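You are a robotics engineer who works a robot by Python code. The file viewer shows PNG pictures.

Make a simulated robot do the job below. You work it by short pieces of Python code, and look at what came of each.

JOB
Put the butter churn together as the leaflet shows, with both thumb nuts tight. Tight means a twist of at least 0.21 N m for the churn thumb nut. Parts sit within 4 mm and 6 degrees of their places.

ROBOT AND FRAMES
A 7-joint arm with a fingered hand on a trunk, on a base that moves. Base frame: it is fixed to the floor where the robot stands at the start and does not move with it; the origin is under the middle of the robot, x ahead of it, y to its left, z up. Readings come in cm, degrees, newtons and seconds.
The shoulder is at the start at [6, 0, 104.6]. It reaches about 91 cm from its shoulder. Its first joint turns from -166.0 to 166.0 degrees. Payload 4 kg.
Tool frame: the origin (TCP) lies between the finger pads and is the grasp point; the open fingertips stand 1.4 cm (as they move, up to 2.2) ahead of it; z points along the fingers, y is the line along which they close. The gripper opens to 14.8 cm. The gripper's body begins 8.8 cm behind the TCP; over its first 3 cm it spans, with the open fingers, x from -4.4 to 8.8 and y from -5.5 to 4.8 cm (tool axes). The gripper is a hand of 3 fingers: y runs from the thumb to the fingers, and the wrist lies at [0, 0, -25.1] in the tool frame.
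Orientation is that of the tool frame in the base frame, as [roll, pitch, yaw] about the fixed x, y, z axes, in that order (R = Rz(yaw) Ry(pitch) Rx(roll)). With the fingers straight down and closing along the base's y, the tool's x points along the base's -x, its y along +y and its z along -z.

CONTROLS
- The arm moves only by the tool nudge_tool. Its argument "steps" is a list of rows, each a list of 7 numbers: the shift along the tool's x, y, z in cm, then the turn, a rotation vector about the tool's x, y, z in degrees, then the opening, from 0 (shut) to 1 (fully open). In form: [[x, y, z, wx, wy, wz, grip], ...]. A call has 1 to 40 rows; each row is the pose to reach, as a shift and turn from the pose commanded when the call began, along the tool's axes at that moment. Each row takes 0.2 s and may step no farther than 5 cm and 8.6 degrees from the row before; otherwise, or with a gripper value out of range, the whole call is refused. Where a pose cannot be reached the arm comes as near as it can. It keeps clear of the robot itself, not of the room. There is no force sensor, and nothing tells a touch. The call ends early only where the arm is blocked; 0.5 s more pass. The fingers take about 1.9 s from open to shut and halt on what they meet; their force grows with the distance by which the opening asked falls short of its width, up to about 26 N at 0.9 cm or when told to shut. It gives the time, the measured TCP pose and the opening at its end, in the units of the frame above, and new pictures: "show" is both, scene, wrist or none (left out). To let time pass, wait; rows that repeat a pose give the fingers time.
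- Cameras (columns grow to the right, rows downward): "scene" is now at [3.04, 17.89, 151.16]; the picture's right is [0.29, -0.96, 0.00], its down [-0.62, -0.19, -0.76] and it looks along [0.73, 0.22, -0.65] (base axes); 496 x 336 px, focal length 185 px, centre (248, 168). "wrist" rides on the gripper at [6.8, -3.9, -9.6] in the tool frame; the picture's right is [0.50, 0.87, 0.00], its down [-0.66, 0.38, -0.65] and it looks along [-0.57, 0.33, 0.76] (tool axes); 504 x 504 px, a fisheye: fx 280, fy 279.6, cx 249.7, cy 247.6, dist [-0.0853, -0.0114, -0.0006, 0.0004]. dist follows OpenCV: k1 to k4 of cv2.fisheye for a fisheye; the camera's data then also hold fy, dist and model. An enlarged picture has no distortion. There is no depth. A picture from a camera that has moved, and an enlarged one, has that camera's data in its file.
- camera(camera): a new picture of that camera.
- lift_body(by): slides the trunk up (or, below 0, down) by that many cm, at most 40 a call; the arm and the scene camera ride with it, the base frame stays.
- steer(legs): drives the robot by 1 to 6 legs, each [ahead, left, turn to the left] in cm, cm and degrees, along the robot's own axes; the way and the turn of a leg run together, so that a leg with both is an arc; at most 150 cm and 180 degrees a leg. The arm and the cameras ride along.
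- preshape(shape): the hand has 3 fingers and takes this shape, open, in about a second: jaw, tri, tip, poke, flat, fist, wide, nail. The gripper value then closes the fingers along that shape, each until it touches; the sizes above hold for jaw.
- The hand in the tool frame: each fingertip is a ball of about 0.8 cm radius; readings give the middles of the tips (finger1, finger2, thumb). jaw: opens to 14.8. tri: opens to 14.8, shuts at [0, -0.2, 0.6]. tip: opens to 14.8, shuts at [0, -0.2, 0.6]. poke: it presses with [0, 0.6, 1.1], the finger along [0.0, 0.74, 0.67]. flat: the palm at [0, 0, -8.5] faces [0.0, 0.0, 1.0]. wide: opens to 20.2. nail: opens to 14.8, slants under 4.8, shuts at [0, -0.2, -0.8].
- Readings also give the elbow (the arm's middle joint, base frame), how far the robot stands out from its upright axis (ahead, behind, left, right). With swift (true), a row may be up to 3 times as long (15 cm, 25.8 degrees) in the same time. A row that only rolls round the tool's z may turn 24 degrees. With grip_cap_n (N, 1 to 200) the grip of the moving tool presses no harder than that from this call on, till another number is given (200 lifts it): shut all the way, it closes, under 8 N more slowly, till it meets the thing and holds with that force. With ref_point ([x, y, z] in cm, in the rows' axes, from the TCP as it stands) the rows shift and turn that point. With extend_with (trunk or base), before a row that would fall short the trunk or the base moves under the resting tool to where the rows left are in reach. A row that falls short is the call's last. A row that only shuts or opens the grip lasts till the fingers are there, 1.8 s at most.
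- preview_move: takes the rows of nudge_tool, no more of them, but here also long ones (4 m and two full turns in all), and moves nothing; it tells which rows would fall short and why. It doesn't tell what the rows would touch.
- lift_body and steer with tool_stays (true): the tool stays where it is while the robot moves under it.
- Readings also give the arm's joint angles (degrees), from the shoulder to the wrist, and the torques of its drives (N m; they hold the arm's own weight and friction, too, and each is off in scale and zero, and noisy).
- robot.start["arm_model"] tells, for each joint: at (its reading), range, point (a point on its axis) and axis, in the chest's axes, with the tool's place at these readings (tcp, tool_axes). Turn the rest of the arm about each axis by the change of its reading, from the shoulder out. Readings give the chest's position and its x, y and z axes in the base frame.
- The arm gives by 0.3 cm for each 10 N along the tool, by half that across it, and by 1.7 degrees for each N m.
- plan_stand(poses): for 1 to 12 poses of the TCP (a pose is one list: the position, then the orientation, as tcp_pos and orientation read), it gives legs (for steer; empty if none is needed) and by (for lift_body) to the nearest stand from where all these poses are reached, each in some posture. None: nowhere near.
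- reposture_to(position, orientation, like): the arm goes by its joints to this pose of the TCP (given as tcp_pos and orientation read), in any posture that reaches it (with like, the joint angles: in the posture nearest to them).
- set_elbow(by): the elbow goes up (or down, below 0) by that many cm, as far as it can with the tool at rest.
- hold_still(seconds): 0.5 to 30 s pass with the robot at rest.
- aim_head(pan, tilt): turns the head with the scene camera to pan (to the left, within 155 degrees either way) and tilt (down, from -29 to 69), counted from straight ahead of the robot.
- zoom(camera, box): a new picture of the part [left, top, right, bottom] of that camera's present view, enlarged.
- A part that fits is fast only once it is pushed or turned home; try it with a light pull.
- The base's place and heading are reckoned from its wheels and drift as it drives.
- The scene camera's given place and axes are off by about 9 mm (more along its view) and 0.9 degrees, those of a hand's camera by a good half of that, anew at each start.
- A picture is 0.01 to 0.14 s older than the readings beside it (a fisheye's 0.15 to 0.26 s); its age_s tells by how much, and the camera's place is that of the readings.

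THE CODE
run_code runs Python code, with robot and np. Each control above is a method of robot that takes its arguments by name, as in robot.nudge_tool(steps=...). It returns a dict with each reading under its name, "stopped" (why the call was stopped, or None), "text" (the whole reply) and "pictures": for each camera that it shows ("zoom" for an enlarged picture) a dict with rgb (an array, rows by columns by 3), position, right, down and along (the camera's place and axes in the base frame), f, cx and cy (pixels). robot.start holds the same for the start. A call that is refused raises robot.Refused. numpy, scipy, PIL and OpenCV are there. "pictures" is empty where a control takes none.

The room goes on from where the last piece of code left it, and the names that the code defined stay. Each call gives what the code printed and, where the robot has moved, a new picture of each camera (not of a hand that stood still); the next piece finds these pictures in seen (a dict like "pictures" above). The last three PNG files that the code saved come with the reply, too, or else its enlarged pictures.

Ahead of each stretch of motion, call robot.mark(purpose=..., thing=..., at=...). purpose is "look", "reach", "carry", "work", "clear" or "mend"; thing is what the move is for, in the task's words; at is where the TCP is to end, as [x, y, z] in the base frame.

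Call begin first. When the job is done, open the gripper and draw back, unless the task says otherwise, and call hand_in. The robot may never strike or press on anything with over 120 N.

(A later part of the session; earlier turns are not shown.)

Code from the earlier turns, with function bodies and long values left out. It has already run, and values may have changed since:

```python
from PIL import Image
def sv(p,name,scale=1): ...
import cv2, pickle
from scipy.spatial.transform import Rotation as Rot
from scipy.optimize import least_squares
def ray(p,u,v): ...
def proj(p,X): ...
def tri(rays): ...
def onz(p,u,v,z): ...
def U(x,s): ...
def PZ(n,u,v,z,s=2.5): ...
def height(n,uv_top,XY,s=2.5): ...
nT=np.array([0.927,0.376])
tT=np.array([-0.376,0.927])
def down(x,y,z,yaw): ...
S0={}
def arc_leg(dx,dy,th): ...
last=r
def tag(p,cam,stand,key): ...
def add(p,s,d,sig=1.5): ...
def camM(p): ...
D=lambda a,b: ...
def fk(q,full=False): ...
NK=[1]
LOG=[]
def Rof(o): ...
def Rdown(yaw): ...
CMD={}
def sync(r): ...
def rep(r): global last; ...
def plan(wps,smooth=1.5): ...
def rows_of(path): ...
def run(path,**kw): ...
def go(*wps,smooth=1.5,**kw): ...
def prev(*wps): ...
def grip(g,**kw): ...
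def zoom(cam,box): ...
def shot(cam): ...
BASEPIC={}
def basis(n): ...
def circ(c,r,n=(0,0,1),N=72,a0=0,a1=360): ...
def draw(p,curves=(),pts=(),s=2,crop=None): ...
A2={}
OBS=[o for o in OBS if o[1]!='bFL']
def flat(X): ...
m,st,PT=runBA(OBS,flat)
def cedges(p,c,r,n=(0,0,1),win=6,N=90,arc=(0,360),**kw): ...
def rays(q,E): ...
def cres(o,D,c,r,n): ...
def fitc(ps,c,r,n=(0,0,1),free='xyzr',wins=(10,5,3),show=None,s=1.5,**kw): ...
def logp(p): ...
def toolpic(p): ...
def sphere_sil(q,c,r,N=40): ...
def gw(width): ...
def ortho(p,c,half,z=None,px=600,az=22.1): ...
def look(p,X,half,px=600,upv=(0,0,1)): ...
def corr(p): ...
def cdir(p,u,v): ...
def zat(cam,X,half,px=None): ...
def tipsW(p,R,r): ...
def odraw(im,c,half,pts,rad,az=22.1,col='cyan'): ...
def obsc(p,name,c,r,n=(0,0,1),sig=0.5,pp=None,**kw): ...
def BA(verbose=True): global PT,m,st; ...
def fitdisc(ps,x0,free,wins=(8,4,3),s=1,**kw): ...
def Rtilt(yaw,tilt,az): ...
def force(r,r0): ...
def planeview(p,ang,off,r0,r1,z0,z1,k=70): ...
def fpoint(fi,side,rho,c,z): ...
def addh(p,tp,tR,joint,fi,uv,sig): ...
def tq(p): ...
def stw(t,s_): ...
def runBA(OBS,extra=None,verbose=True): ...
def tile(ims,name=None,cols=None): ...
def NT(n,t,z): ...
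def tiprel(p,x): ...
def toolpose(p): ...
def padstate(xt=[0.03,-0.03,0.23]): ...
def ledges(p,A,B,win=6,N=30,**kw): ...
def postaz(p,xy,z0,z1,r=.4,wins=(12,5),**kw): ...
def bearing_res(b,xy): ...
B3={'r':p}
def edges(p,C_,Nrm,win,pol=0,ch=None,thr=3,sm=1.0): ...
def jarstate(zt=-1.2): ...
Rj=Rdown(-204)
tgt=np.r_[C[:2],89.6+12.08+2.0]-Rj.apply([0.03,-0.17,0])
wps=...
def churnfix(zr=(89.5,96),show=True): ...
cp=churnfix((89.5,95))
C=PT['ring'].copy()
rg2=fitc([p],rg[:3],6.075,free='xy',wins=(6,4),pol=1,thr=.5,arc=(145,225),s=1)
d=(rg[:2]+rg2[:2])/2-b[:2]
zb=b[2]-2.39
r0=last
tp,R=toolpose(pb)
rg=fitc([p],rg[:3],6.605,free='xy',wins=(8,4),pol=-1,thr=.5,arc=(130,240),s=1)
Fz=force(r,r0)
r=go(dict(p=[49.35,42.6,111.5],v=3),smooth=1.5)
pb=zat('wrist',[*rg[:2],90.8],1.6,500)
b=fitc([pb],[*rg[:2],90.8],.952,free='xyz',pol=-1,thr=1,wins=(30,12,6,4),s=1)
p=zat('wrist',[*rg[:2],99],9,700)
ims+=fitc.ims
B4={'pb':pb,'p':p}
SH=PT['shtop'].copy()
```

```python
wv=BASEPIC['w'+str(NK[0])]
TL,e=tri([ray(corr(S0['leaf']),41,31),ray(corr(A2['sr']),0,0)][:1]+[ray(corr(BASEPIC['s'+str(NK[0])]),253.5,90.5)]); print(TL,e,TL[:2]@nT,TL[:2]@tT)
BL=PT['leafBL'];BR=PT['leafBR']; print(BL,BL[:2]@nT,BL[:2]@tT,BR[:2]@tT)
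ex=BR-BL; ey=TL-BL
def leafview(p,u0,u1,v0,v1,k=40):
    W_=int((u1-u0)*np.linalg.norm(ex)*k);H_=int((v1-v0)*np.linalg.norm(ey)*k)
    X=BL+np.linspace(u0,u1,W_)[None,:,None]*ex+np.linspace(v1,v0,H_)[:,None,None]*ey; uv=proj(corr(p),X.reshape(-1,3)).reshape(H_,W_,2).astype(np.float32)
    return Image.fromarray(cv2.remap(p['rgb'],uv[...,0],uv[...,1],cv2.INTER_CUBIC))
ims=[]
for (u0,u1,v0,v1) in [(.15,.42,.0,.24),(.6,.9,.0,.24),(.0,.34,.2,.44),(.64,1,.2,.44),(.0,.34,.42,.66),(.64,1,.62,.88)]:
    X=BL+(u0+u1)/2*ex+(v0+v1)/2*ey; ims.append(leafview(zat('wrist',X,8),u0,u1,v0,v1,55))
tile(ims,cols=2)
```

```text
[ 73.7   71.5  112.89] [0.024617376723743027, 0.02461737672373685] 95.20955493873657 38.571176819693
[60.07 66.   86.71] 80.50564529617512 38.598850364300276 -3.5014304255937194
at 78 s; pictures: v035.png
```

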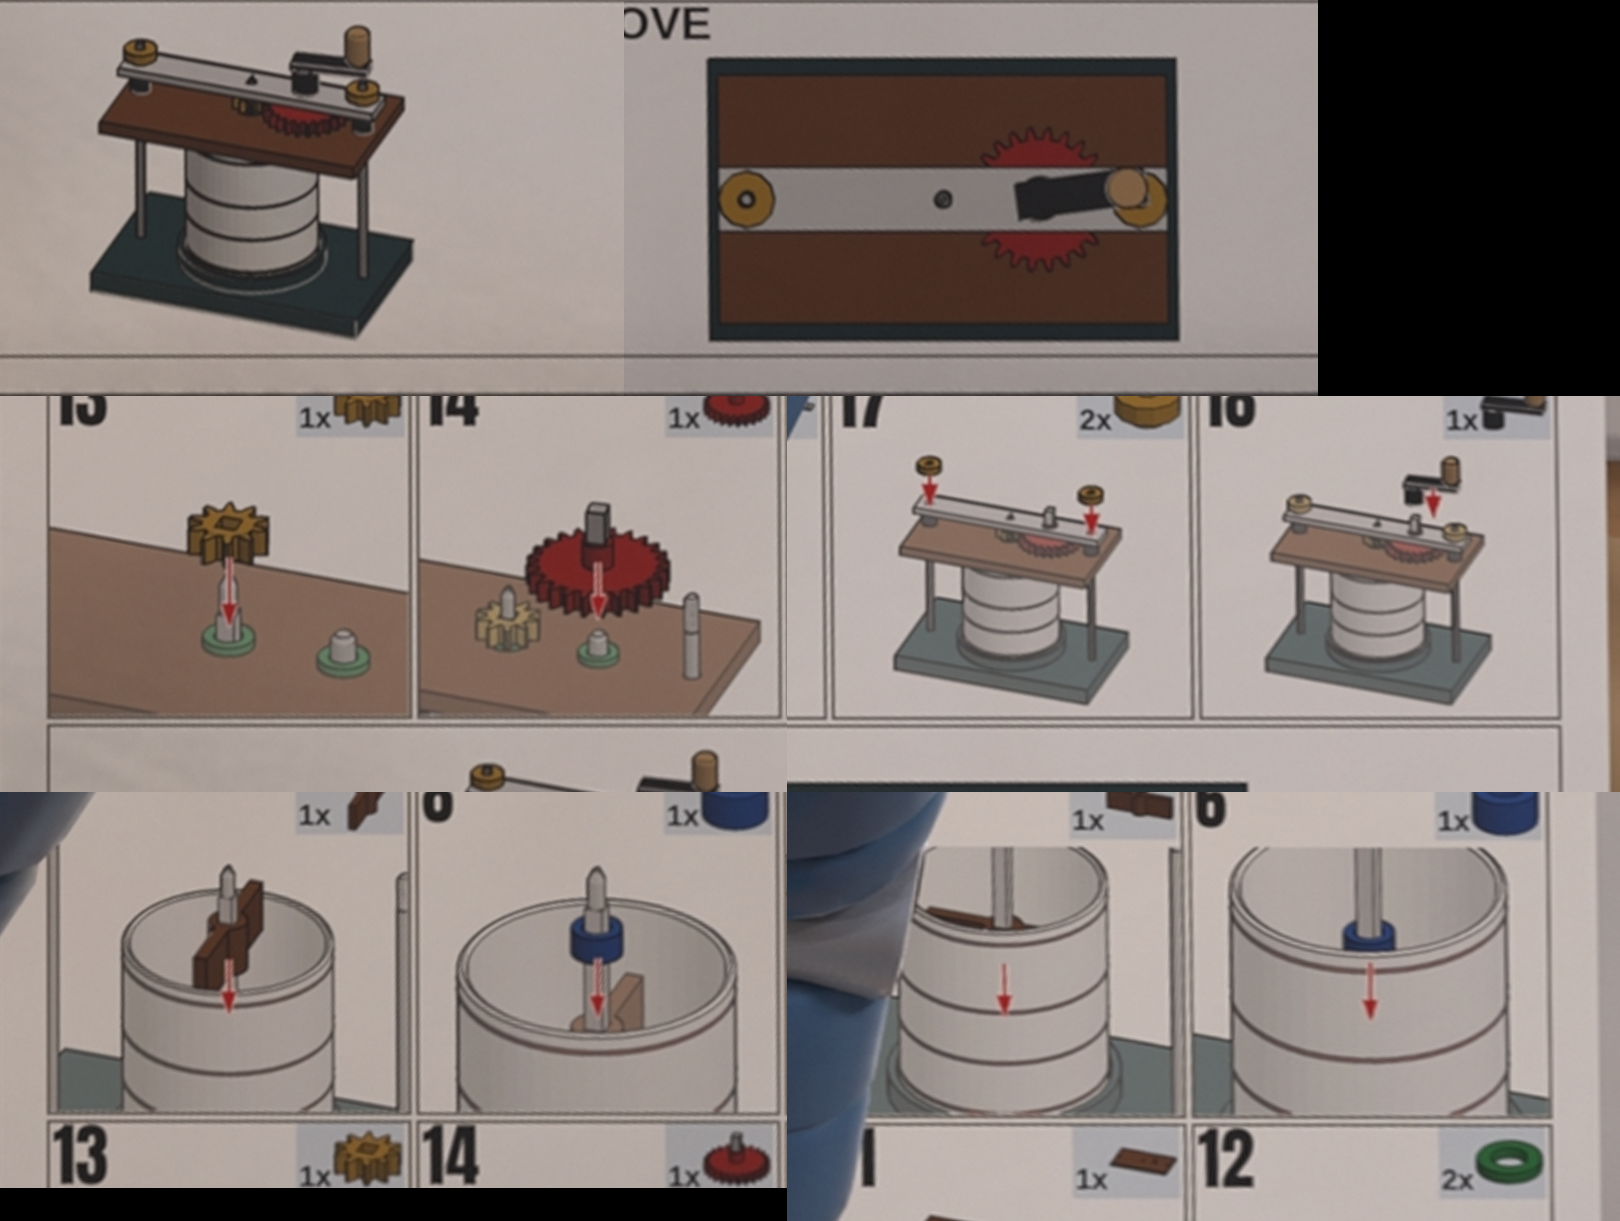

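```python
robot.mark(purpose='reach',thing='shaft',at=[57.7,69.9,106])
r=robot.preshape(shape='tri'); CMD['g']=1.0; rep(r)
OFF=np.array([0.08,0.0,0.1])
r=go(dict(p=[52,56,113],R=Rdown(-182),g=0.65),dict(p=np.r_[SH[:2],110]-OFF,R=Rdown(-160),g=0.33),dict(p=np.r_[SH[:2],105.5]-OFF,R=Rdown(-158),g=0.3,v=2.5),smooth=2); print(r['fingertips'])
B5={'top':zat('wrist',[*SH[:2],103],2.5,600),'col':zat('wrist',[*SH[:2],89.3],2,600)}
col=fitc([B5['col']],[*SH[:2],89.35],.9,free='xy',wins=(30,15,6),thr=1,s=1,arc=(130,330))
tile([draw(B5['top'],[np.array([[*SH[:2],z] for z in np.arange(100,104.5,.5)])],s=1)]+fitc.ims)
```

```text
t 78.8 tcp [49.43, 42.45, 111.61] [179.8, -0.1, 156.2] err [ 0.08 -0.15  0.11] [0.22 0.01 0.2 ] w 14.74 q [28.5, 33.3, -27.3, 74.1, 15.2, 76.3, -99.7] tq [0.08, -15.15, -1.86, -5.81, 0.01, 0.01, -0.01] 
t 81.7 tcp [57.77, 70.05, 105.48] [-179.9, -0.2, -158.3] err [0.13 0.14 0.08] [-0.17  0.15 -0.3 ] w 4.34 q [7.8, 42.5, -13.7, 66.3, 9.6, 72.4, -110.7] tq [0.01, -17.71, -1.19, -5.53, -0.04, -0.06, 0.03] 
[[1.97, 1.17, 0.44], [-1.99, 1.14, 0.35], [0.02, -2.85, 0.4]]
c [57.848, 70.119, 89.35] r 0.9 tilt [0. 0.] n 90 med px 0.74
at 82 s; pictures: scene, wrist, v036.png
```

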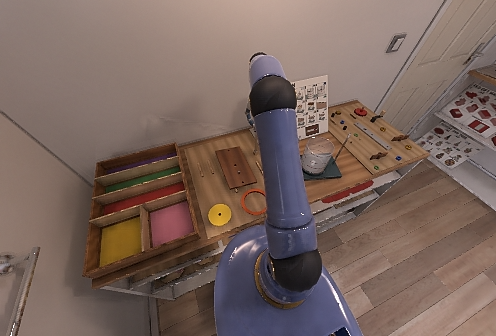

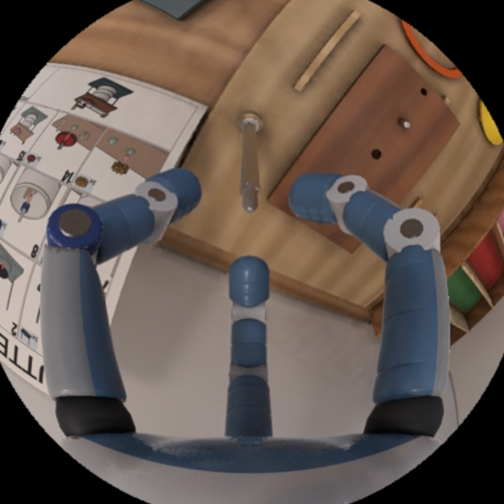

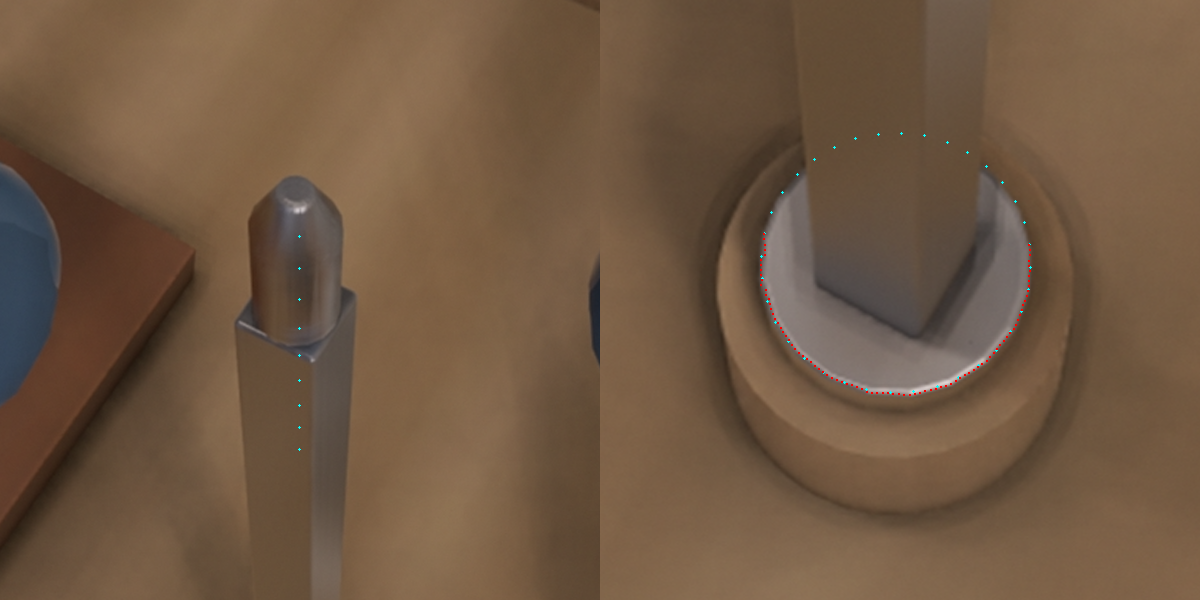

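```python
qs=corr(B4['sh']); qt=corr(B5['top']); qc=corr(B5['col'])
top,e=tri([ray(qs,354,124),ray(qt,294,191)]); print('top',top,e)
cor,e=tri([ray(qs,343,184.5),ray(qt,313,357)]); print('corner?',cor,e)
col=fitc([B5['col']],[*col[:2],89.5],.9,free='xyz',wins=(8,4),thr=1,s=1,arc=(130,330))
P=[onz(qc,u,v,col[2]) for u,v in [(218,284),(318,336),(377,237)]]
print([np.degrees(np.arctan2(*(P[i+1]-P[i])[1::-1])) for i in(0,1)],[np.linalg.norm(P[i+1]-P[i]) for i in(0,1)],(P[0]+P[2])/2)
for z in (102.0,102.3,102.6):
    P=[onz(qt,u,v,z) for u,v in [(235,321),(313,359),(356,293)]]; print(z,(P[0]+P[2])/2,[round(np.linalg.norm(P[i+1]-P[i]),3) for i in(0,1)])
print(toolpose(B5['top'])[0])
```

```text
top [ 57.64  69.88 104.53] [0.12213138130368698, 0.12213138130371147]
corner? [ 57.89  69.97 101.96] [0.1353729254779406, 0.13537292547796811]
c [57.893, 70.174, 89.05] r 0.9 tilt [0. 0.] n 89 med px 0.55
[np.float64(-65.81916431411575), np.float64(22.39310289576829)] [np.float64(0.7644337276176356), np.float64(0.7982786992355684)] [57.91 70.19 89.05]
102.0 [ 57.99  70.32 102.  ] [np.float64(0.795), np.float64(0.778)]
102.3 [ 57.89  70.19 102.3 ] [np.float64(0.777), np.float64(0.76)]
102.6 [ 57.78  70.05 102.6 ] [np.float64(0.759), np.float64(0.743)]
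[ 57.89  70.17 105.52]
at 82 s; pictures: none, as the robot has not moved
```

```python
robot.mark(purpose='reach',thing='shaft',at=[57.75,69.95,101.2])
r0=go(dict(d=[0.02,0.03,-4.3],g=0.15,v=1.8),smooth=1); print(r0['fingertips'])
r=grip(0.0,grip_cap_n=8); print('F',force(r,r0))
robot.mark(purpose='carry',thing='shaft',at=[57.75,69.95,105])
r=go(dict(d=[0,0,2.4],v=.8),dict(d=[0,0,2],v=1.5),smooth=1); print('F',force(r,r0),r['fingertips'])
tp=np.array(r['tcp_pos'])
B6={'top':zat('wrist',tp+[0,0,.5],3.5,600),'col':zat('wrist',tp+[0,0,-12.5],2.5,600),'s':zat('scene',tp+[0,0,-9],8,600)}
tile(list(B6.values()))
```

```text
t 83.0 tcp [57.78, 70.08, 101.27] [-179.9, -0.2, -158.3] err [0.12 0.14 0.17] [-0.17  0.15 -0.3 ] w 2.43 q [8.0, 44.7, -12.9, 70.1, 9.8, 66.4, -111.0] tq [-0.17, -17.97, -1.21, -5.48, -0.06, -0.03, 0.01] 
[[1.32, 0.66, 0.3], [-1.27, 0.76, 0.42], [0.0, -1.79, 0.4]]
t 84.3 tcp [57.77, 70.06, 101.28] [-179.9, -0.2, -158.3] err [0.11 0.12 0.18] [-0.17  0.15 -0.3 ] w 1.38 q [8.0, 44.6, -12.9, 70.1, 9.8, 66.4, -111.0] tq [0.02, -18.08, -1.1, -5.9, -0.04, 0.04, 0.01] 
tips [[0.78, 0.44, 0.4], [-0.92, 0.56, 0.37], [0.04, -1.37, 0.48]]
F [ 0.17 -0.1  -0.79]
t 86.0 tcp [57.62, 70.02, 105.67] [-179.9, -0.1, -158.3] err [-0.04  0.08  0.17] [-0.13  0.06 -0.3 ] w 1.32 q [8.3, 42.2, -12.9, 66.5, 8.9, 72.4, -110.5] tq [0.01, -17.28, -1.05, -6.37, -0.02, 0.07, 0.0] 
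F [ 0.08 -0.2  -0.65] [[0.78, 0.44, 0.4], [-0.92, 0.56, 0.37], [0.04, -1.37, 0.48]]
at 86 s; pictures: scene, wrist, v037.png
```

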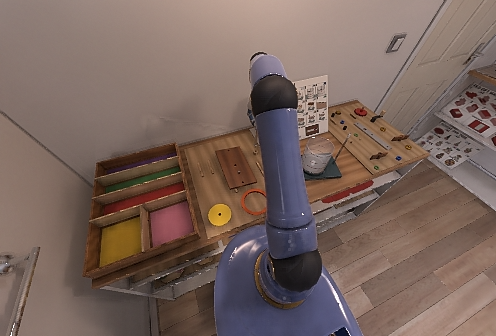

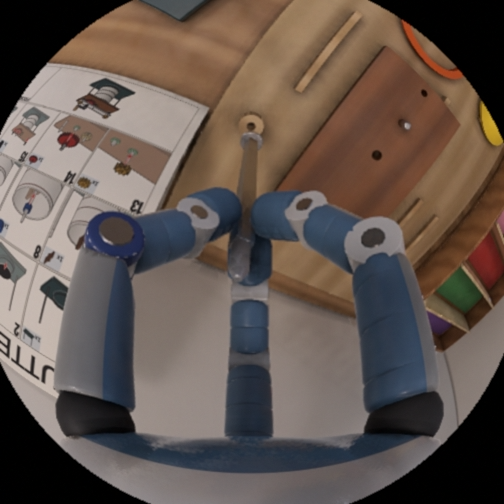

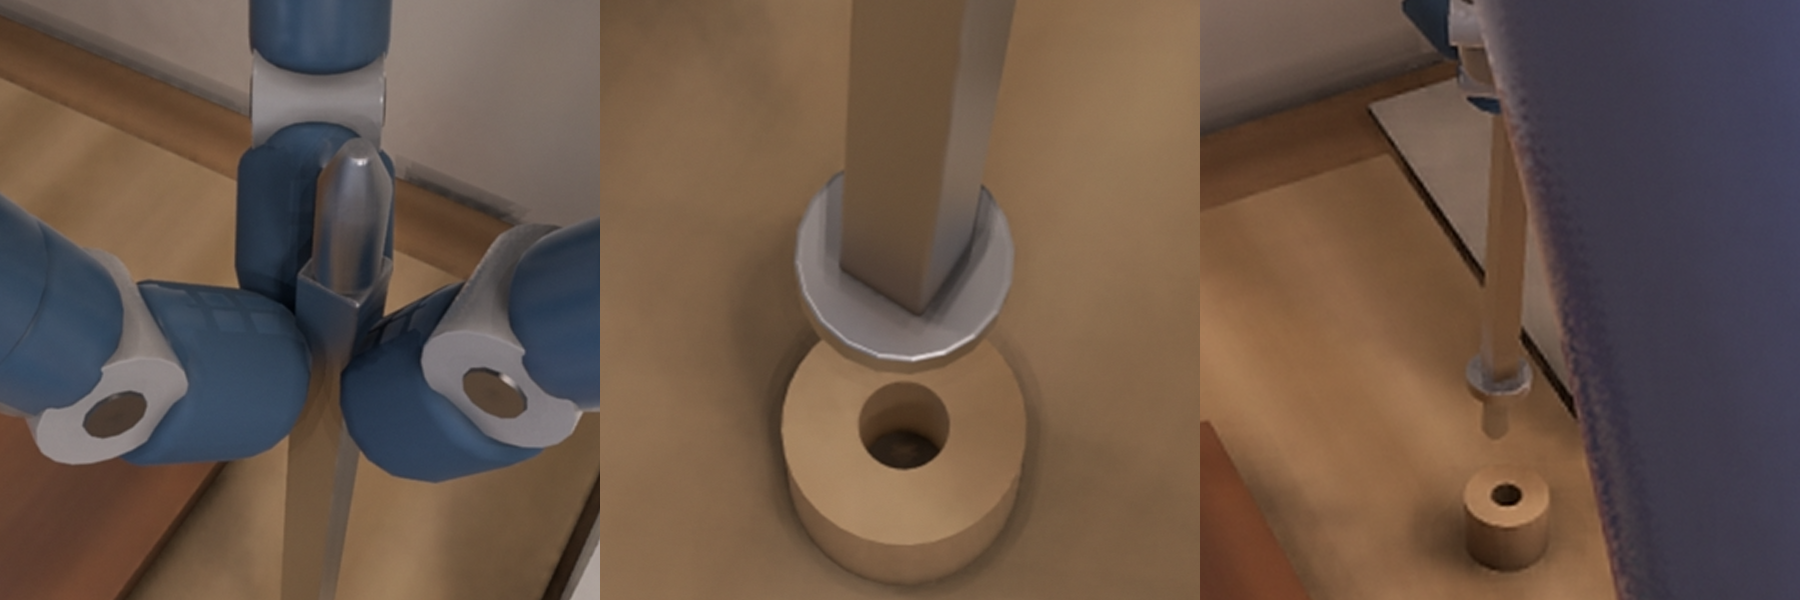

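```python
tp,R=toolpose(B6['col']); qc=corr(B6['col']); qt=corr(B6['top']); qs=corr(B6['s'])
hold=fitc([B6['col']],[57.8,70.1,88.8],.45,free='xyr',wins=(40,15,6),pol=1,thr=1,s=1); i1=fitc.ims
Xh,e=tri([ray(qc,304,425),ray(qs,306,494.5)]); print('holder',Xh,e)
Xc,e=tri([ray(qc,305,259),ray(qs,299,377)]); print('collar',Xc,e)
def shaftstate(c0,uvtop=None,L=15.3,n0=(0,0,1)):
    p=zat('wrist',c0,2.0,600); tp,R=toolpose(p); az=np.degrees(np.arctan2(*(corr(p)['position']-c0)[1::-1]))
    c=fitc([p],c0,.9,n0,free='xy',wins=(30,12,6),thr=1,s=1,arc=(az-125,az+125),pol=-1)
    c=fitc([p],c[:3],.9,n0,free='xyz',wins=(6,4),thr=1,s=1,arc=(az-125,az+125),pol=-1); shaftstate.ims=fitc.ims; return c[:3],tp,R
c,tp,R=shaftstate(Xc); ims=shaftstate.ims
o,d=ray(qt,358,151)
for cc_ in (c,Xc):
    t=least_squares(lambda t:np.linalg.norm(o+t*d-cc_)-15.3,9).x[0]; T_=o+t*d
    print('collar in tool',R.inv().apply(cc_-tp),'top in tool',R.inv().apply(T_-tp),'tilt',np.degrees((T_-cc_)[:2]/15.3))
P=[onz(qc,u,v,c[2]) for u,v in [(241,266),(319,316),(373,237)]]
print([np.degrees(np.arctan2(*(P[i+1]-P[i])[1::-1])) for i in(0,1)])
tile(ims+i1)
```

```text
c [57.731, 70.102, 88.8] r 0.448 tilt [0. 0.] n 90 med px 0.01
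holder [57.64 69.93 89.11] [0.10212506748480125, 0.10212506748477944]
collar [57.74 70.08 93.68] [0.06024265453117978, 0.06024265453116602]
c [57.792, 70.18, 93.68] r 0.9 tilt [0. 0.] n 88 med px 1.34
c [57.853, 70.262, 93.336] r 0.9 tilt [0. 0.] n 86 med px 0.53
collar in tool [-0.18  0.25 12.19] top in tool [-0.07 -0.44 -3.09] tilt [ 0.56 -2.52]
collar in tool [-0.01  0.12 11.85] top in tool [ 0.26 -0.6  -3.43] tilt [ 0.09 -2.89]
[np.float64(-70.36022129347774), np.float64(20.473080614349428)]
at 86 s; pictures: v038.png
```

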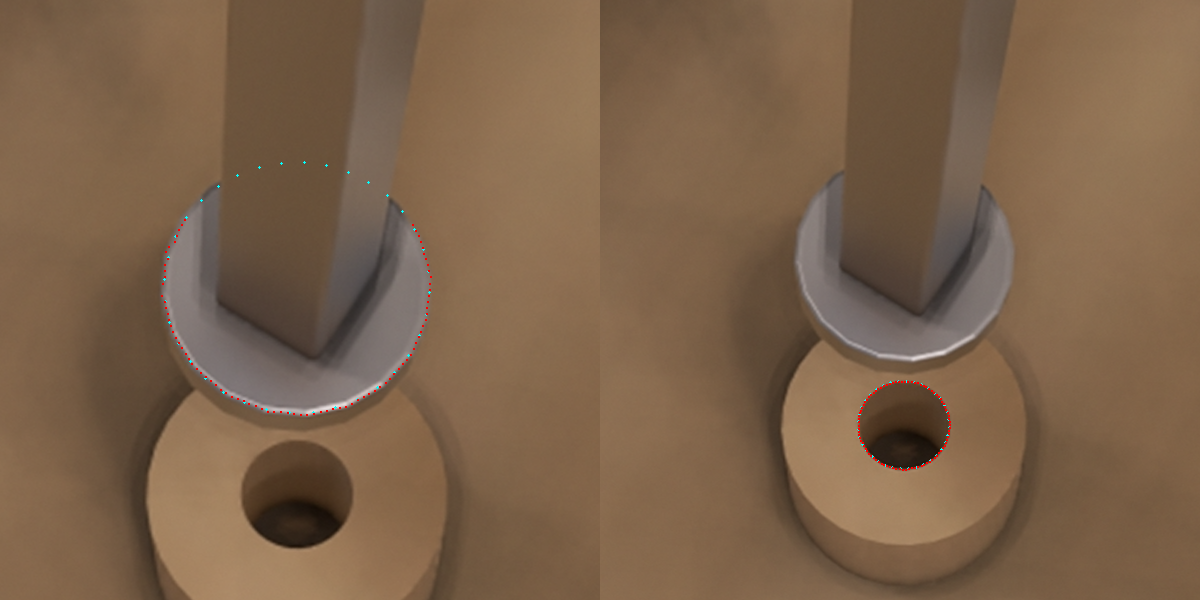

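```python
def align(Rh,axis_tool):
    """smallest change of Rh that makes axis_tool (pointing up along the part) vertical"""
    a=Rh.apply(axis_tool); a/=np.linalg.norm(a); v=np.cross(a,[0,0,1]); return Rot.from_rotvec(v/max(np.linalg.norm(v),1e-9)*np.arcsin(np.linalg.norm(v)))*Rh
colT=np.array([-0.11,0.2,12.08]); topT=np.array([0.04,-0.5,-3.2])
Rs=align(Rdown(-172.8),topT-colT); BOSS=np.array([49.42,42.55,90.75])
tgt=BOSS+[0,0,5.3]-Rs.apply(colT)-OFF; print(tgt)
robot.mark(purpose='carry',thing='shaft',at=tgt.round(1).tolist())
r=go(dict(p=[57.2,67,116],v=3.5),dict(p=[55,53,120],R=Rs),dict(p=[tgt[0],tgt[1],119.5]),dict(p=tgt,v=3),smooth=2.5)
c,tp,R=shaftstate(BOSS+[0,0,5.3]); ims=shaftstate.ims; print('collar in tool',R.inv().apply(c-tp))
pb=zat('wrist',BOSS,1.6,600); az=np.degrees(np.arctan2(*(corr(pb)['position']-BOSS)[1::-1]))
b=fitc([pb],BOSS,.952,free='xy',pol=-1,thr=1,wins=(30,12,6,4),s=1,arc=(az-110,az+110)); ims+=fitc.ims
pt=zat('wrist',tp+R.apply(topT),1.5,400); ims.append(draw(pt,[[tp+R.apply(topT)]],s=1))
tile(ims)
```

```text
[ 49.3   42.9  108.03]
t 89.6 tcp [49.22, 43.06, 108.2] [-177.3, -0.5, -172.8] err [-0.08  0.16  0.17] [-0.07 -0.07  0.01] w 1.32 q [30.3, 32.2, -20.2, 80.5, 8.8, 68.2, -125.9] tq [-0.15, -15.99, -1.56, -5.89, -0.1, -0.09, 0.03] 
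c [49.472, 42.632, 96.05] r 0.9 tilt [0. 0.] n 14 med px 1.42
c [49.577, 42.705, 95.542] r 0.9 tilt [0. 0.] n 8 med px 1.26
collar in tool [-0.31  0.12 12.49]
c [49.345, 42.558, 90.75] r 0.952 tilt [0. 0.] n 83 med px 0.79
at 90 s; pictures: scene, wrist, v039.png
```

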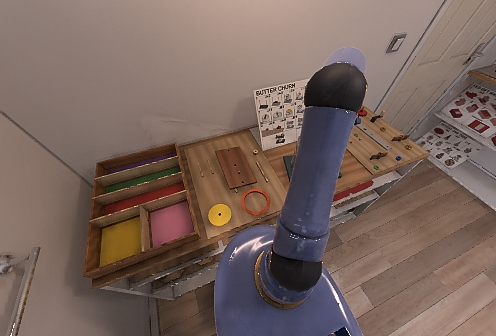

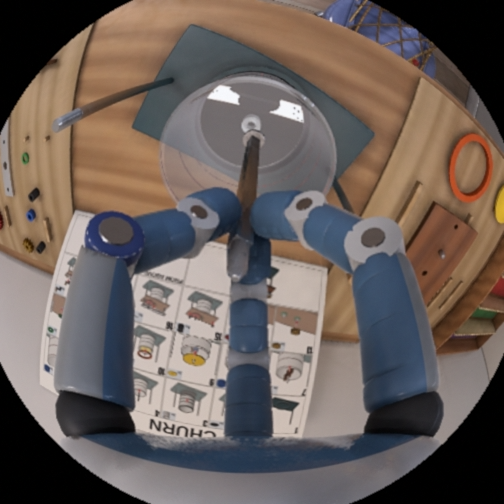

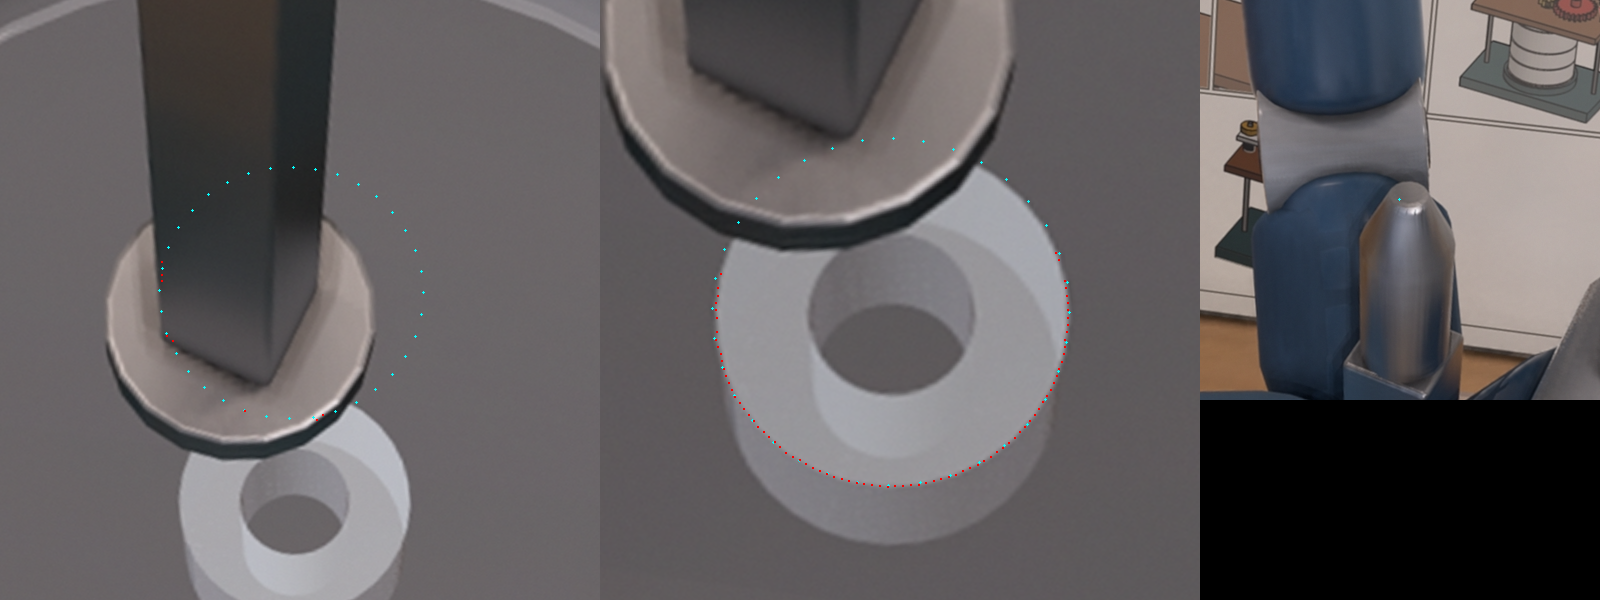

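```python
def shaftaxis(c0,top0,zfix=None):
    p=zat('wrist',c0,2.0,600); tp,R=toolpose(p); az=np.degrees(np.arctan2(*(corr(p)['position']-c0)[1::-1]))
    n0=(top0-c0)/15.3
    c=fitc([p],c0,.9,n0,free='xy',wins=(25,12,6),thr=1,s=1,arc=(az-125,az+125),pol=-1)
    c=fitc([p],c[:3],.9,n0,free='xyz',wins=(6,4),thr=1,s=1,arc=(az-125,az+125),pol=-1)[:3]; ims=fitc.ims
    o=corr(p)['position']; d=(c-o)/np.linalg.norm(c-o); oz=R.inv().apply(o-tp); dz=R.inv().apply(d); print('size-based z in tool',R.inv().apply(c-tp)[2])
    cT=oz+dz*((zfix or 12.05)-oz[2])/dz[2]
    pt=zat('wrist',top0,1.0,400); shaftaxis.pt=pt; shaftaxis.ims=ims+[draw(pt,[[top0]],s=1)]
    return cT,tp,R
def topfrom(pt,uv,cT):
    tp,R=toolpose(pt); o,d=ray(corr(pt),*uv); c=tp+R.apply(cT); t=least_squares(lambda t:np.linalg.norm(o+t*d-c)-15.3,9).x[0]; return R.inv().apply(o+t*d-tp)
c0=onz(corr(zat('wrist',BOSS+[0,0,5.3],2.0,600)),241,318,96.0)
colT,tp,R=shaftaxis(c0,tp+R.apply(topT)); topT=topfrom(pt,(211,199),colT)
print(colT,topT,'tilt world',np.degrees(R.apply(topT-colT)[:2]/15.3),'collar',tp+R.apply(colT),'boss',b[:3])
tile(shaftaxis.ims)
```

```text
c [49.149, 42.853, 96.0] r 0.9 tilt [ 0.84 -0.26] n 87 med px 0.8
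c [49.249, 42.929, 95.513] r 0.9 tilt [ 0.84 -0.26] n 90 med px 0.63
size-based z in tool 12.512861868352442
[ 0.12  0.3  12.05] [ 0.02 -0.59 -3.22] tilt world [ 0.91 -0.66] collar [49.13 42.85 95.98] boss [49.35 42.56 90.75]
at 90 s; pictures: v040.png
```

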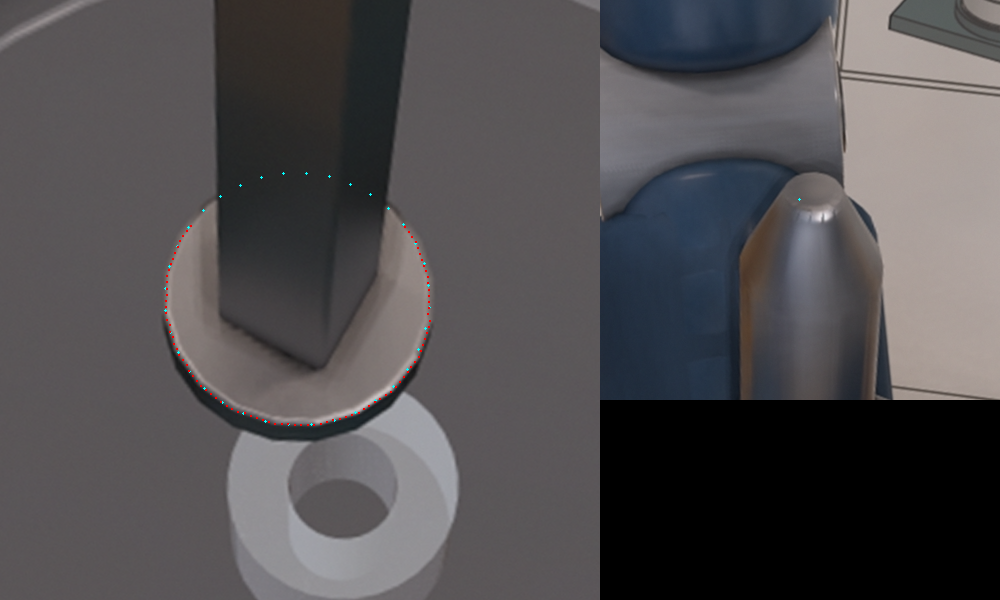

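```python
def place(tp,R,ptT,target,Rnew):
    """new commanded pose so that tool point ptT goes to target (in the frame of the picture whose tool pose is tp,R)"""
    Rc=(Rnew*R.inv())*CMD['R']; return CMD['p']+(np.array(target)-Rnew.apply(ptT)-tp),Rc
Rn=align(R,topT-colT); Rn=R*Rot.from_rotvec(0.7*(R.inv()*Rn).as_rotvec())
pinT=colT+(colT-topT)/15.3*2.4
pn,Rc=place(tp,R,pinT,[b[0],b[1],91.35],Rn)
robot.mark(purpose='carry',thing='shaft',at=pn.round(1).tolist())
r0=go(dict(p=pn+[0,0,.8],R=Rc,v=.8),dict(p=pn,v=.6),smooth=1)
colT,tp,R=shaftaxis(np.array([b[0],b[1],93.75]),np.array([b[0],b[1],109.05])); ims=shaftaxis.ims
pb=zat('wrist',b[:3],1.6,600); az=np.degrees(np.arctan2(*(corr(pb)['position']-BOSS)[1::-1]))
b=fitc([pb],b[:3],.952,free='xy',pol=-1,thr=1,wins=(25,12,6,4),s=1,arc=(az-95,az+95)); ims+=fitc.ims
print(colT,'collar',tp+R.apply(colT),'pin',tp+R.apply(colT+(colT-topT)/15.3*2.4),'boss',b[:3]); tile(ims)
```

```text
t 90.9 tcp [49.34, 42.65, 105.88] [-176.8, 0.0, -172.7] err [-0.06 -0.05  0.08] [-0.04  0.01  0.12] w 1.32 q [30.7, 33.3, -19.9, 82.8, 9.0, 64.1, -126.3] tq [-0.05, -15.55, -1.43, -5.79, -0.07, -0.09, 0.0] 
c [49.337, 42.218, 93.75] r 0.9 tilt [0. 0.] n 90 med px 0.88
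c [49.414, 42.272, 93.383] r 0.9 tilt [0. 0.] n 90 med px 0.68
size-based z in tool 12.51632479952195
c [49.442, 42.544, 90.75] r 0.952 tilt [0. 0.] n 81 med px 0.26
[ 0.23  0.25 12.05] collar [49.29 42.2  93.85] pin [49.26 42.2  91.45] boss [49.44 42.54 90.75]
at 91 s; pictures: scene, wrist, v041.png
```

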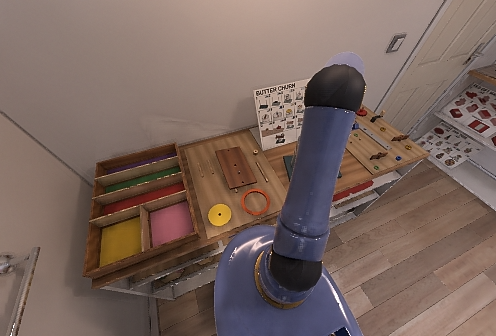

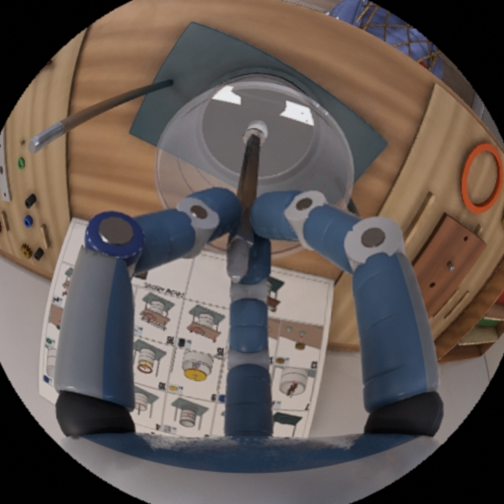

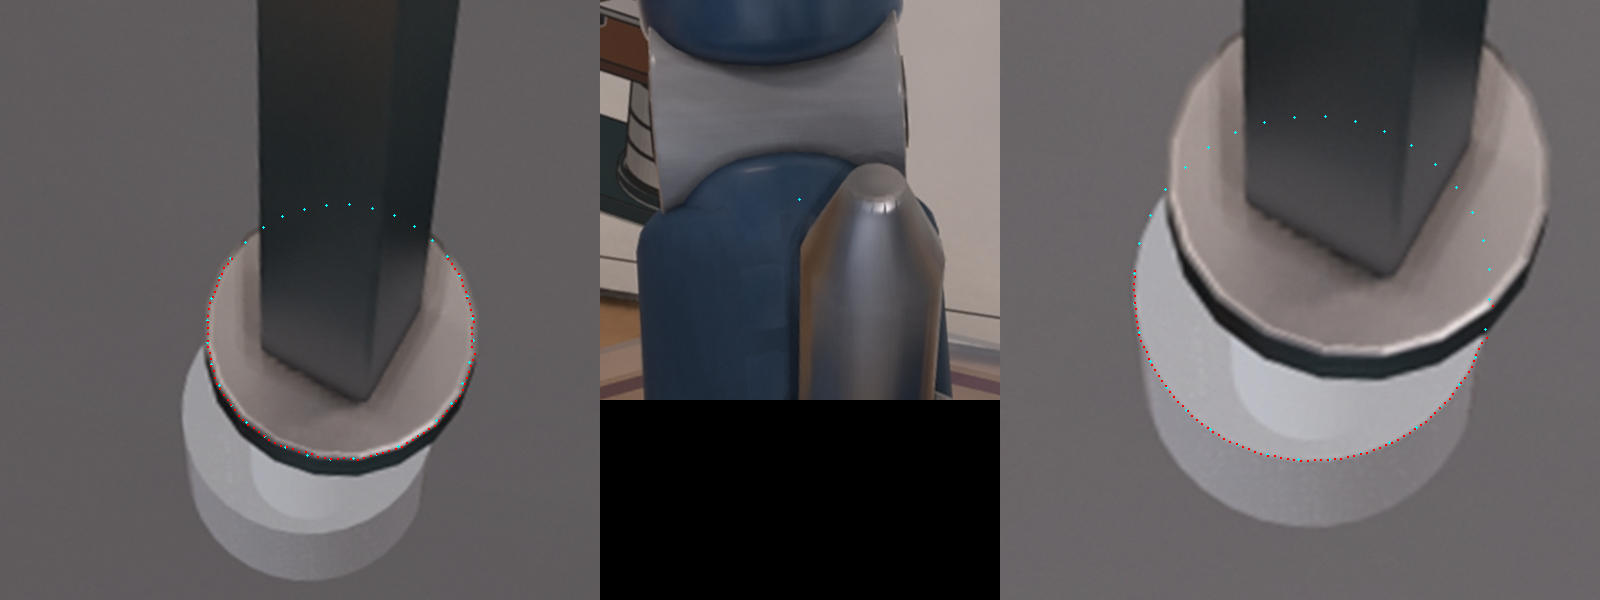

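```python
ch=np.mean([L['chest position'] for L in LOG],0); Rc=np.mean([np.array(L['chest axes']).T for L in LOG],0)
for L in LOG[-14:]:
    p,Rm=fk(L['joint angles']); key='w%d'%L['nk']
    print(L['clock'],'fk-cmd',Rc@p+ch-L['cp'],'read-cmd',np.array(L['tcp_pos'])-L['cp'],'cam-cmd',toolpose(BASEPIC[key])[0]-L['cp'] if key in BASEPIC else '', BASEPIC[key]['age_s'] if key in BASEPIC else '')
p2=zat('wrist',b[:3],1.6,600); print(p2['age_s'],np.abs(p2['rgb'].astype(float)-pb['rgb']).mean())
for k in (LOG[-2]['nk'],LOG[-1]['nk']):
    tp_,R_=toolpose(BASEPIC['w%d'%k]); print(tp_,R_.as_euler('xyz',degrees=True))
print(LOG[-2]['cp'],LOG[-2]['cR'].as_euler('xyz',degrees=True),LOG[-1]['cp'],LOG[-1]['cR'].as_euler('xyz',degrees=True))
```

```text
65.7 fk-cmd [ 0.18  0.05 -0.14] read-cmd [0.14 0.17 0.05] cam-cmd  
67.0 fk-cmd [ 0.21 -0.04 -0.01] read-cmd [ 0.32  0.1  -0.01] cam-cmd [0.35 0.03 0.02] 0.158
72.7 fk-cmd [0.11 0.06 0.05] read-cmd [ 0.13  0.09 -0.11] cam-cmd [0.16 0.03 0.01] 0.182
74.1 fk-cmd [0.09 0.03 0.13] read-cmd [0.1  0.07 0.05] cam-cmd [0.2  0.06 0.07] 0.18
74.8 fk-cmd [0.09 0.05 0.16] read-cmd [0.09 0.03 0.18] cam-cmd  
76.2 fk-cmd [ 0.03 -0.    0.15] read-cmd [ 0.03 -0.04  0.05] cam-cmd  
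77.9 fk-cmd [ 0.06 -0.16  0.09] read-cmd [ 0.08 -0.16  0.14] cam-cmd [ 0.13 -0.22  0.06] 0.158
78.8 fk-cmd [ 0.05 -0.16  0.  ] read-cmd [ 0.08 -0.15  0.11] cam-cmd  
81.7 fk-cmd [0.12 0.06 0.09] read-cmd [0.13 0.14 0.08] cam-cmd [0.25 0.26 0.12] 0.169
83.0 fk-cmd [0.09 0.03 0.08] read-cmd [0.12 0.14 0.17] cam-cmd  
84.3 fk-cmd [0.11 0.03 0.18] read-cmd [0.11 0.12 0.18] cam-cmd  
86.0 fk-cmd [ 0.02 -0.11  0.11] read-cmd [-0.04  0.08  0.17] cam-cmd [0.12 0.03 0.03] 0.162
89.6 fk-cmd [-0.04  0.15  0.06] read-cmd [-0.08  0.16  0.17] cam-cmd [0.01 0.21 0.  ] 0.173
90.9 fk-cmd [-0.05 -0.15  0.07] read-cmd [-0.06 -0.05  0.08] cam-cmd [ 0.09 -0.08  0.1 ] 0.171
0.171 9.163024074074075
[ 49.32  43.12 108.03] [-177.45   -0.47 -172.77]
[ 49.48  42.61 105.9 ] [-176.93   -0.03 -172.79]
[ 49.3   42.9  108.03] [-177.38   -0.56 -172.81] [ 49.4  42.7 105.8] [-176.84    0.01 -172.82]
at 91 s; pictures: 287_zoom.png
```

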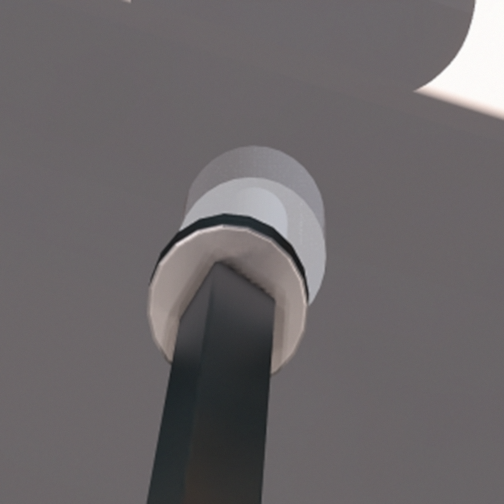

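```python
def shaftcheck(zc):
    global colT,tp,R,b
    colT,tp,R=shaftaxis(np.array([b[0],b[1],zc]),np.array([b[0],b[1],zc+15.3])); ims=shaftaxis.ims
    pb=zat('wrist',b[:3],1.6,600); az=np.degrees(np.arctan2(*(corr(pb)['position']-BOSS)[1::-1]))
    b=fitc([pb],b[:3],.952,free='xy',pol=-1,thr=1,wins=(25,12,6,4),s=1,arc=(az-70,az+70)); ims+=fitc.ims
    pin=tp+R.apply(colT+(colT-topT)/15.3*2.4); print(colT,'pin',pin,'boss',b[:3],'miss',b[:2]-pin[:2]); tile(ims); return b[:2]-pin[:2]
r0=go(dict(d=[0.15,0.28,-0.2],T=1),dict(T=1),smooth=1)
d=shaftcheck(93.6)
```

```text
t 91.7 tcp [49.53, 43.09, 105.68] [-176.8, 0.0, -172.7] err [-0.02  0.11  0.08] [-0.04  0.01  0.12] w 1.32 q [30.3, 33.4, -19.8, 83.0, 9.0, 63.8, -125.9] tq [0.18, -15.4, -1.58, -6.04, -0.08, -0.02, 0.0] 
c [49.543, 42.631, 93.6] r 0.9 tilt [0. 0.] n 90 med px 0.9
c [49.621, 42.685, 93.225] r 0.9 tilt [0. 0.] n 90 med px 0.71
size-based z in tool 12.520257295356528
c [49.302, 42.551, 90.75] r 0.952 tilt [0. 0.] n 65 med px 1.1
[ 0.19  0.23 12.05] pin [49.47 42.61 91.3 ] boss [49.3  42.55 90.75] miss [-0.17 -0.05]
at 92 s; pictures: scene, wrist, v042.png
```

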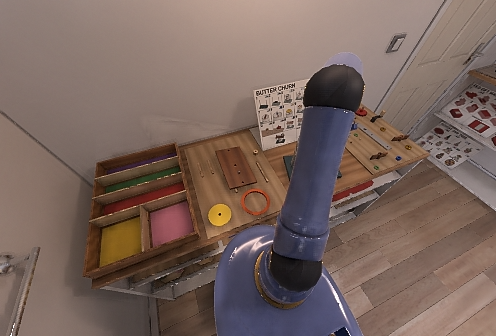

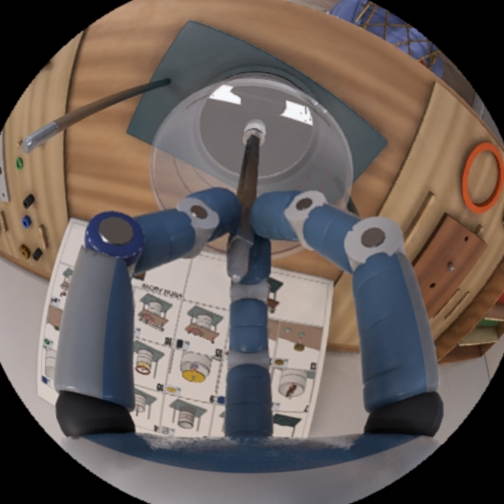

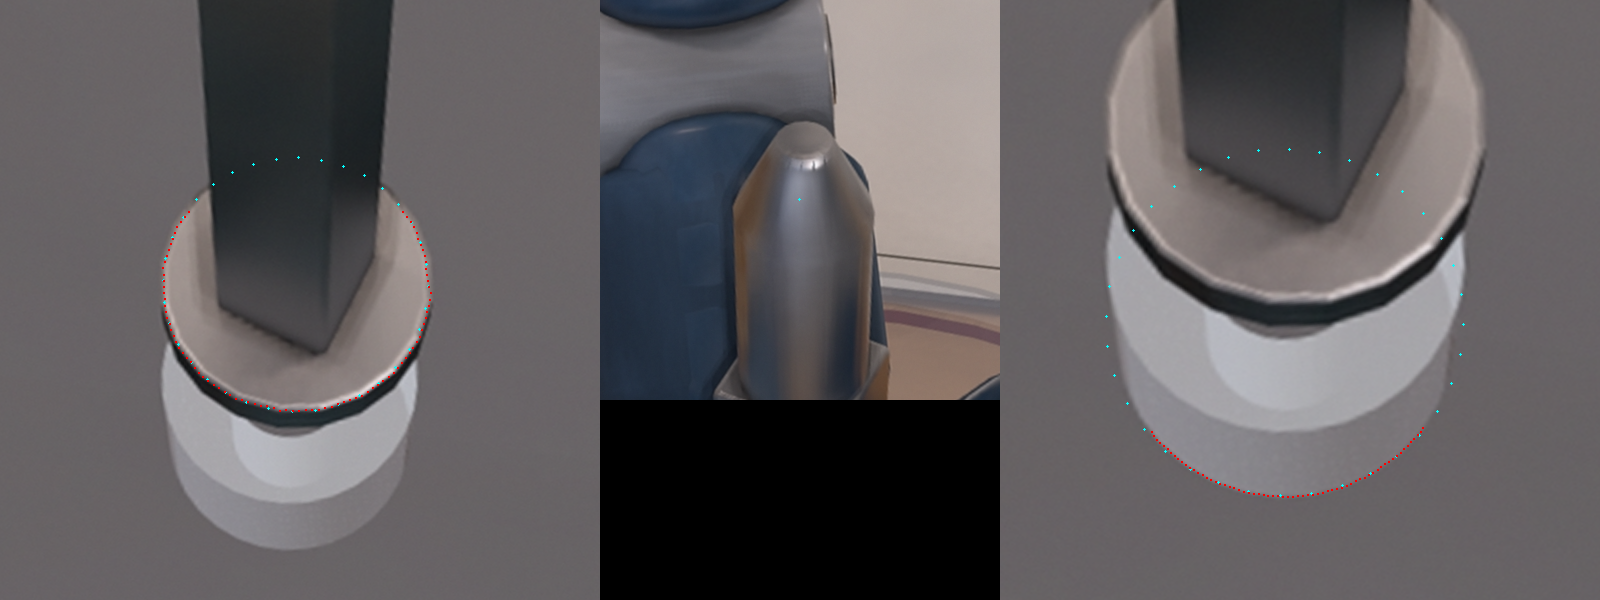

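```python
pb=zat('wrist',[49.5,42.7,90.75],1.6,600); az=np.degrees(np.arctan2(*(corr(pb)['position']-BOSS)[1::-1]))
b=fitc([pb],[49.6,42.76,90.75],.952,free='xy',pol=-1,thr=1,wins=(14,6,4),s=1,arc=(az-85,az+85))
pin=tp+R.apply(colT+(colT-topT)/15.3*2.4); topT2=topfrom(shaftaxis.pt,(204,146),colT)
print('miss',b[:2]-pin[:2],topT2,np.degrees(R.apply(topT2-colT)[:2]/15.3),tp)
tile([draw(pb,[circ(b[:3],.952),circ(b[:3],.45),circ(pin+[0,0,.4],.39),circ(tp+R.apply(colT),.9)],s=1.3)])
```

```text
c [49.598, 42.73, 90.75] r 0.952 tilt [0. 0.] n 90 med px 0.25
miss [0.13 0.12] [ 0.01 -0.56 -3.23] [0.74 0.23] [ 49.65  43.05 105.74]
at 92 s; pictures: v043.png
```

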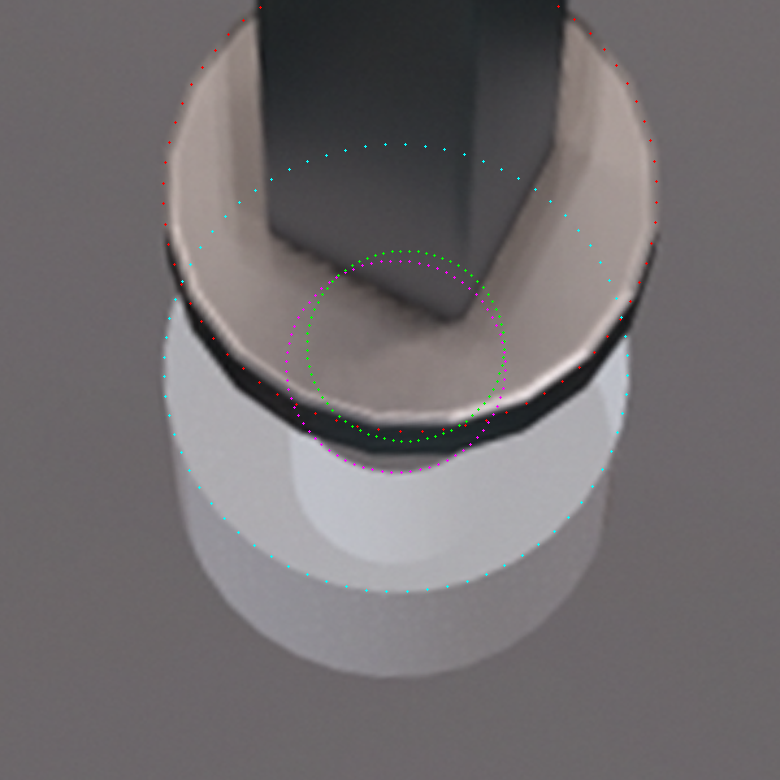

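```python
robot.mark(purpose='carry',thing='shaft',at=[49.6,43.1,103.3])
r=go(dict(d=[0.09,0.08,-0.3],T=1),dict(d=[0,0,-1.2],v=.4),smooth=1); Fz=force(r,r0); print('F',Fz,r['fingertips'])
colT,tp,R=shaftaxis(np.array([b[0],b[1],92.2]),np.array([b[0],b[1],107.5])); print(colT); tile(shaftaxis.ims)
```

```text
t 93.1 tcp [49.75, 43.11, 104.12] [-176.9, 0.0, -172.9] err [0.11 0.05 0.02] [ 0.06  0.02 -0.08] w 1.36 q [30.4, 34.5, -19.3, 84.1, 9.2, 61.6, -125.9] tq [0.12, -16.07, -1.54, -5.57, -0.09, -0.1, -0.03] 
F [-0.06  0.06  0.15] [[0.8, 0.39, 0.41], [-0.75, 0.5, 0.41], [0.01, -1.31, 0.41]]
c [49.547, 42.454, 92.2] r 0.9 tilt [0. 0.] n 85 med px 0.73
c [49.664, 42.524, 91.662] r 0.9 tilt [0. 0.] n 90 med px 0.77
size-based z in tool 12.509091400974432
[ 0.19  0.19 12.05]
at 93 s; pictures: scene, wrist, v044.png
```

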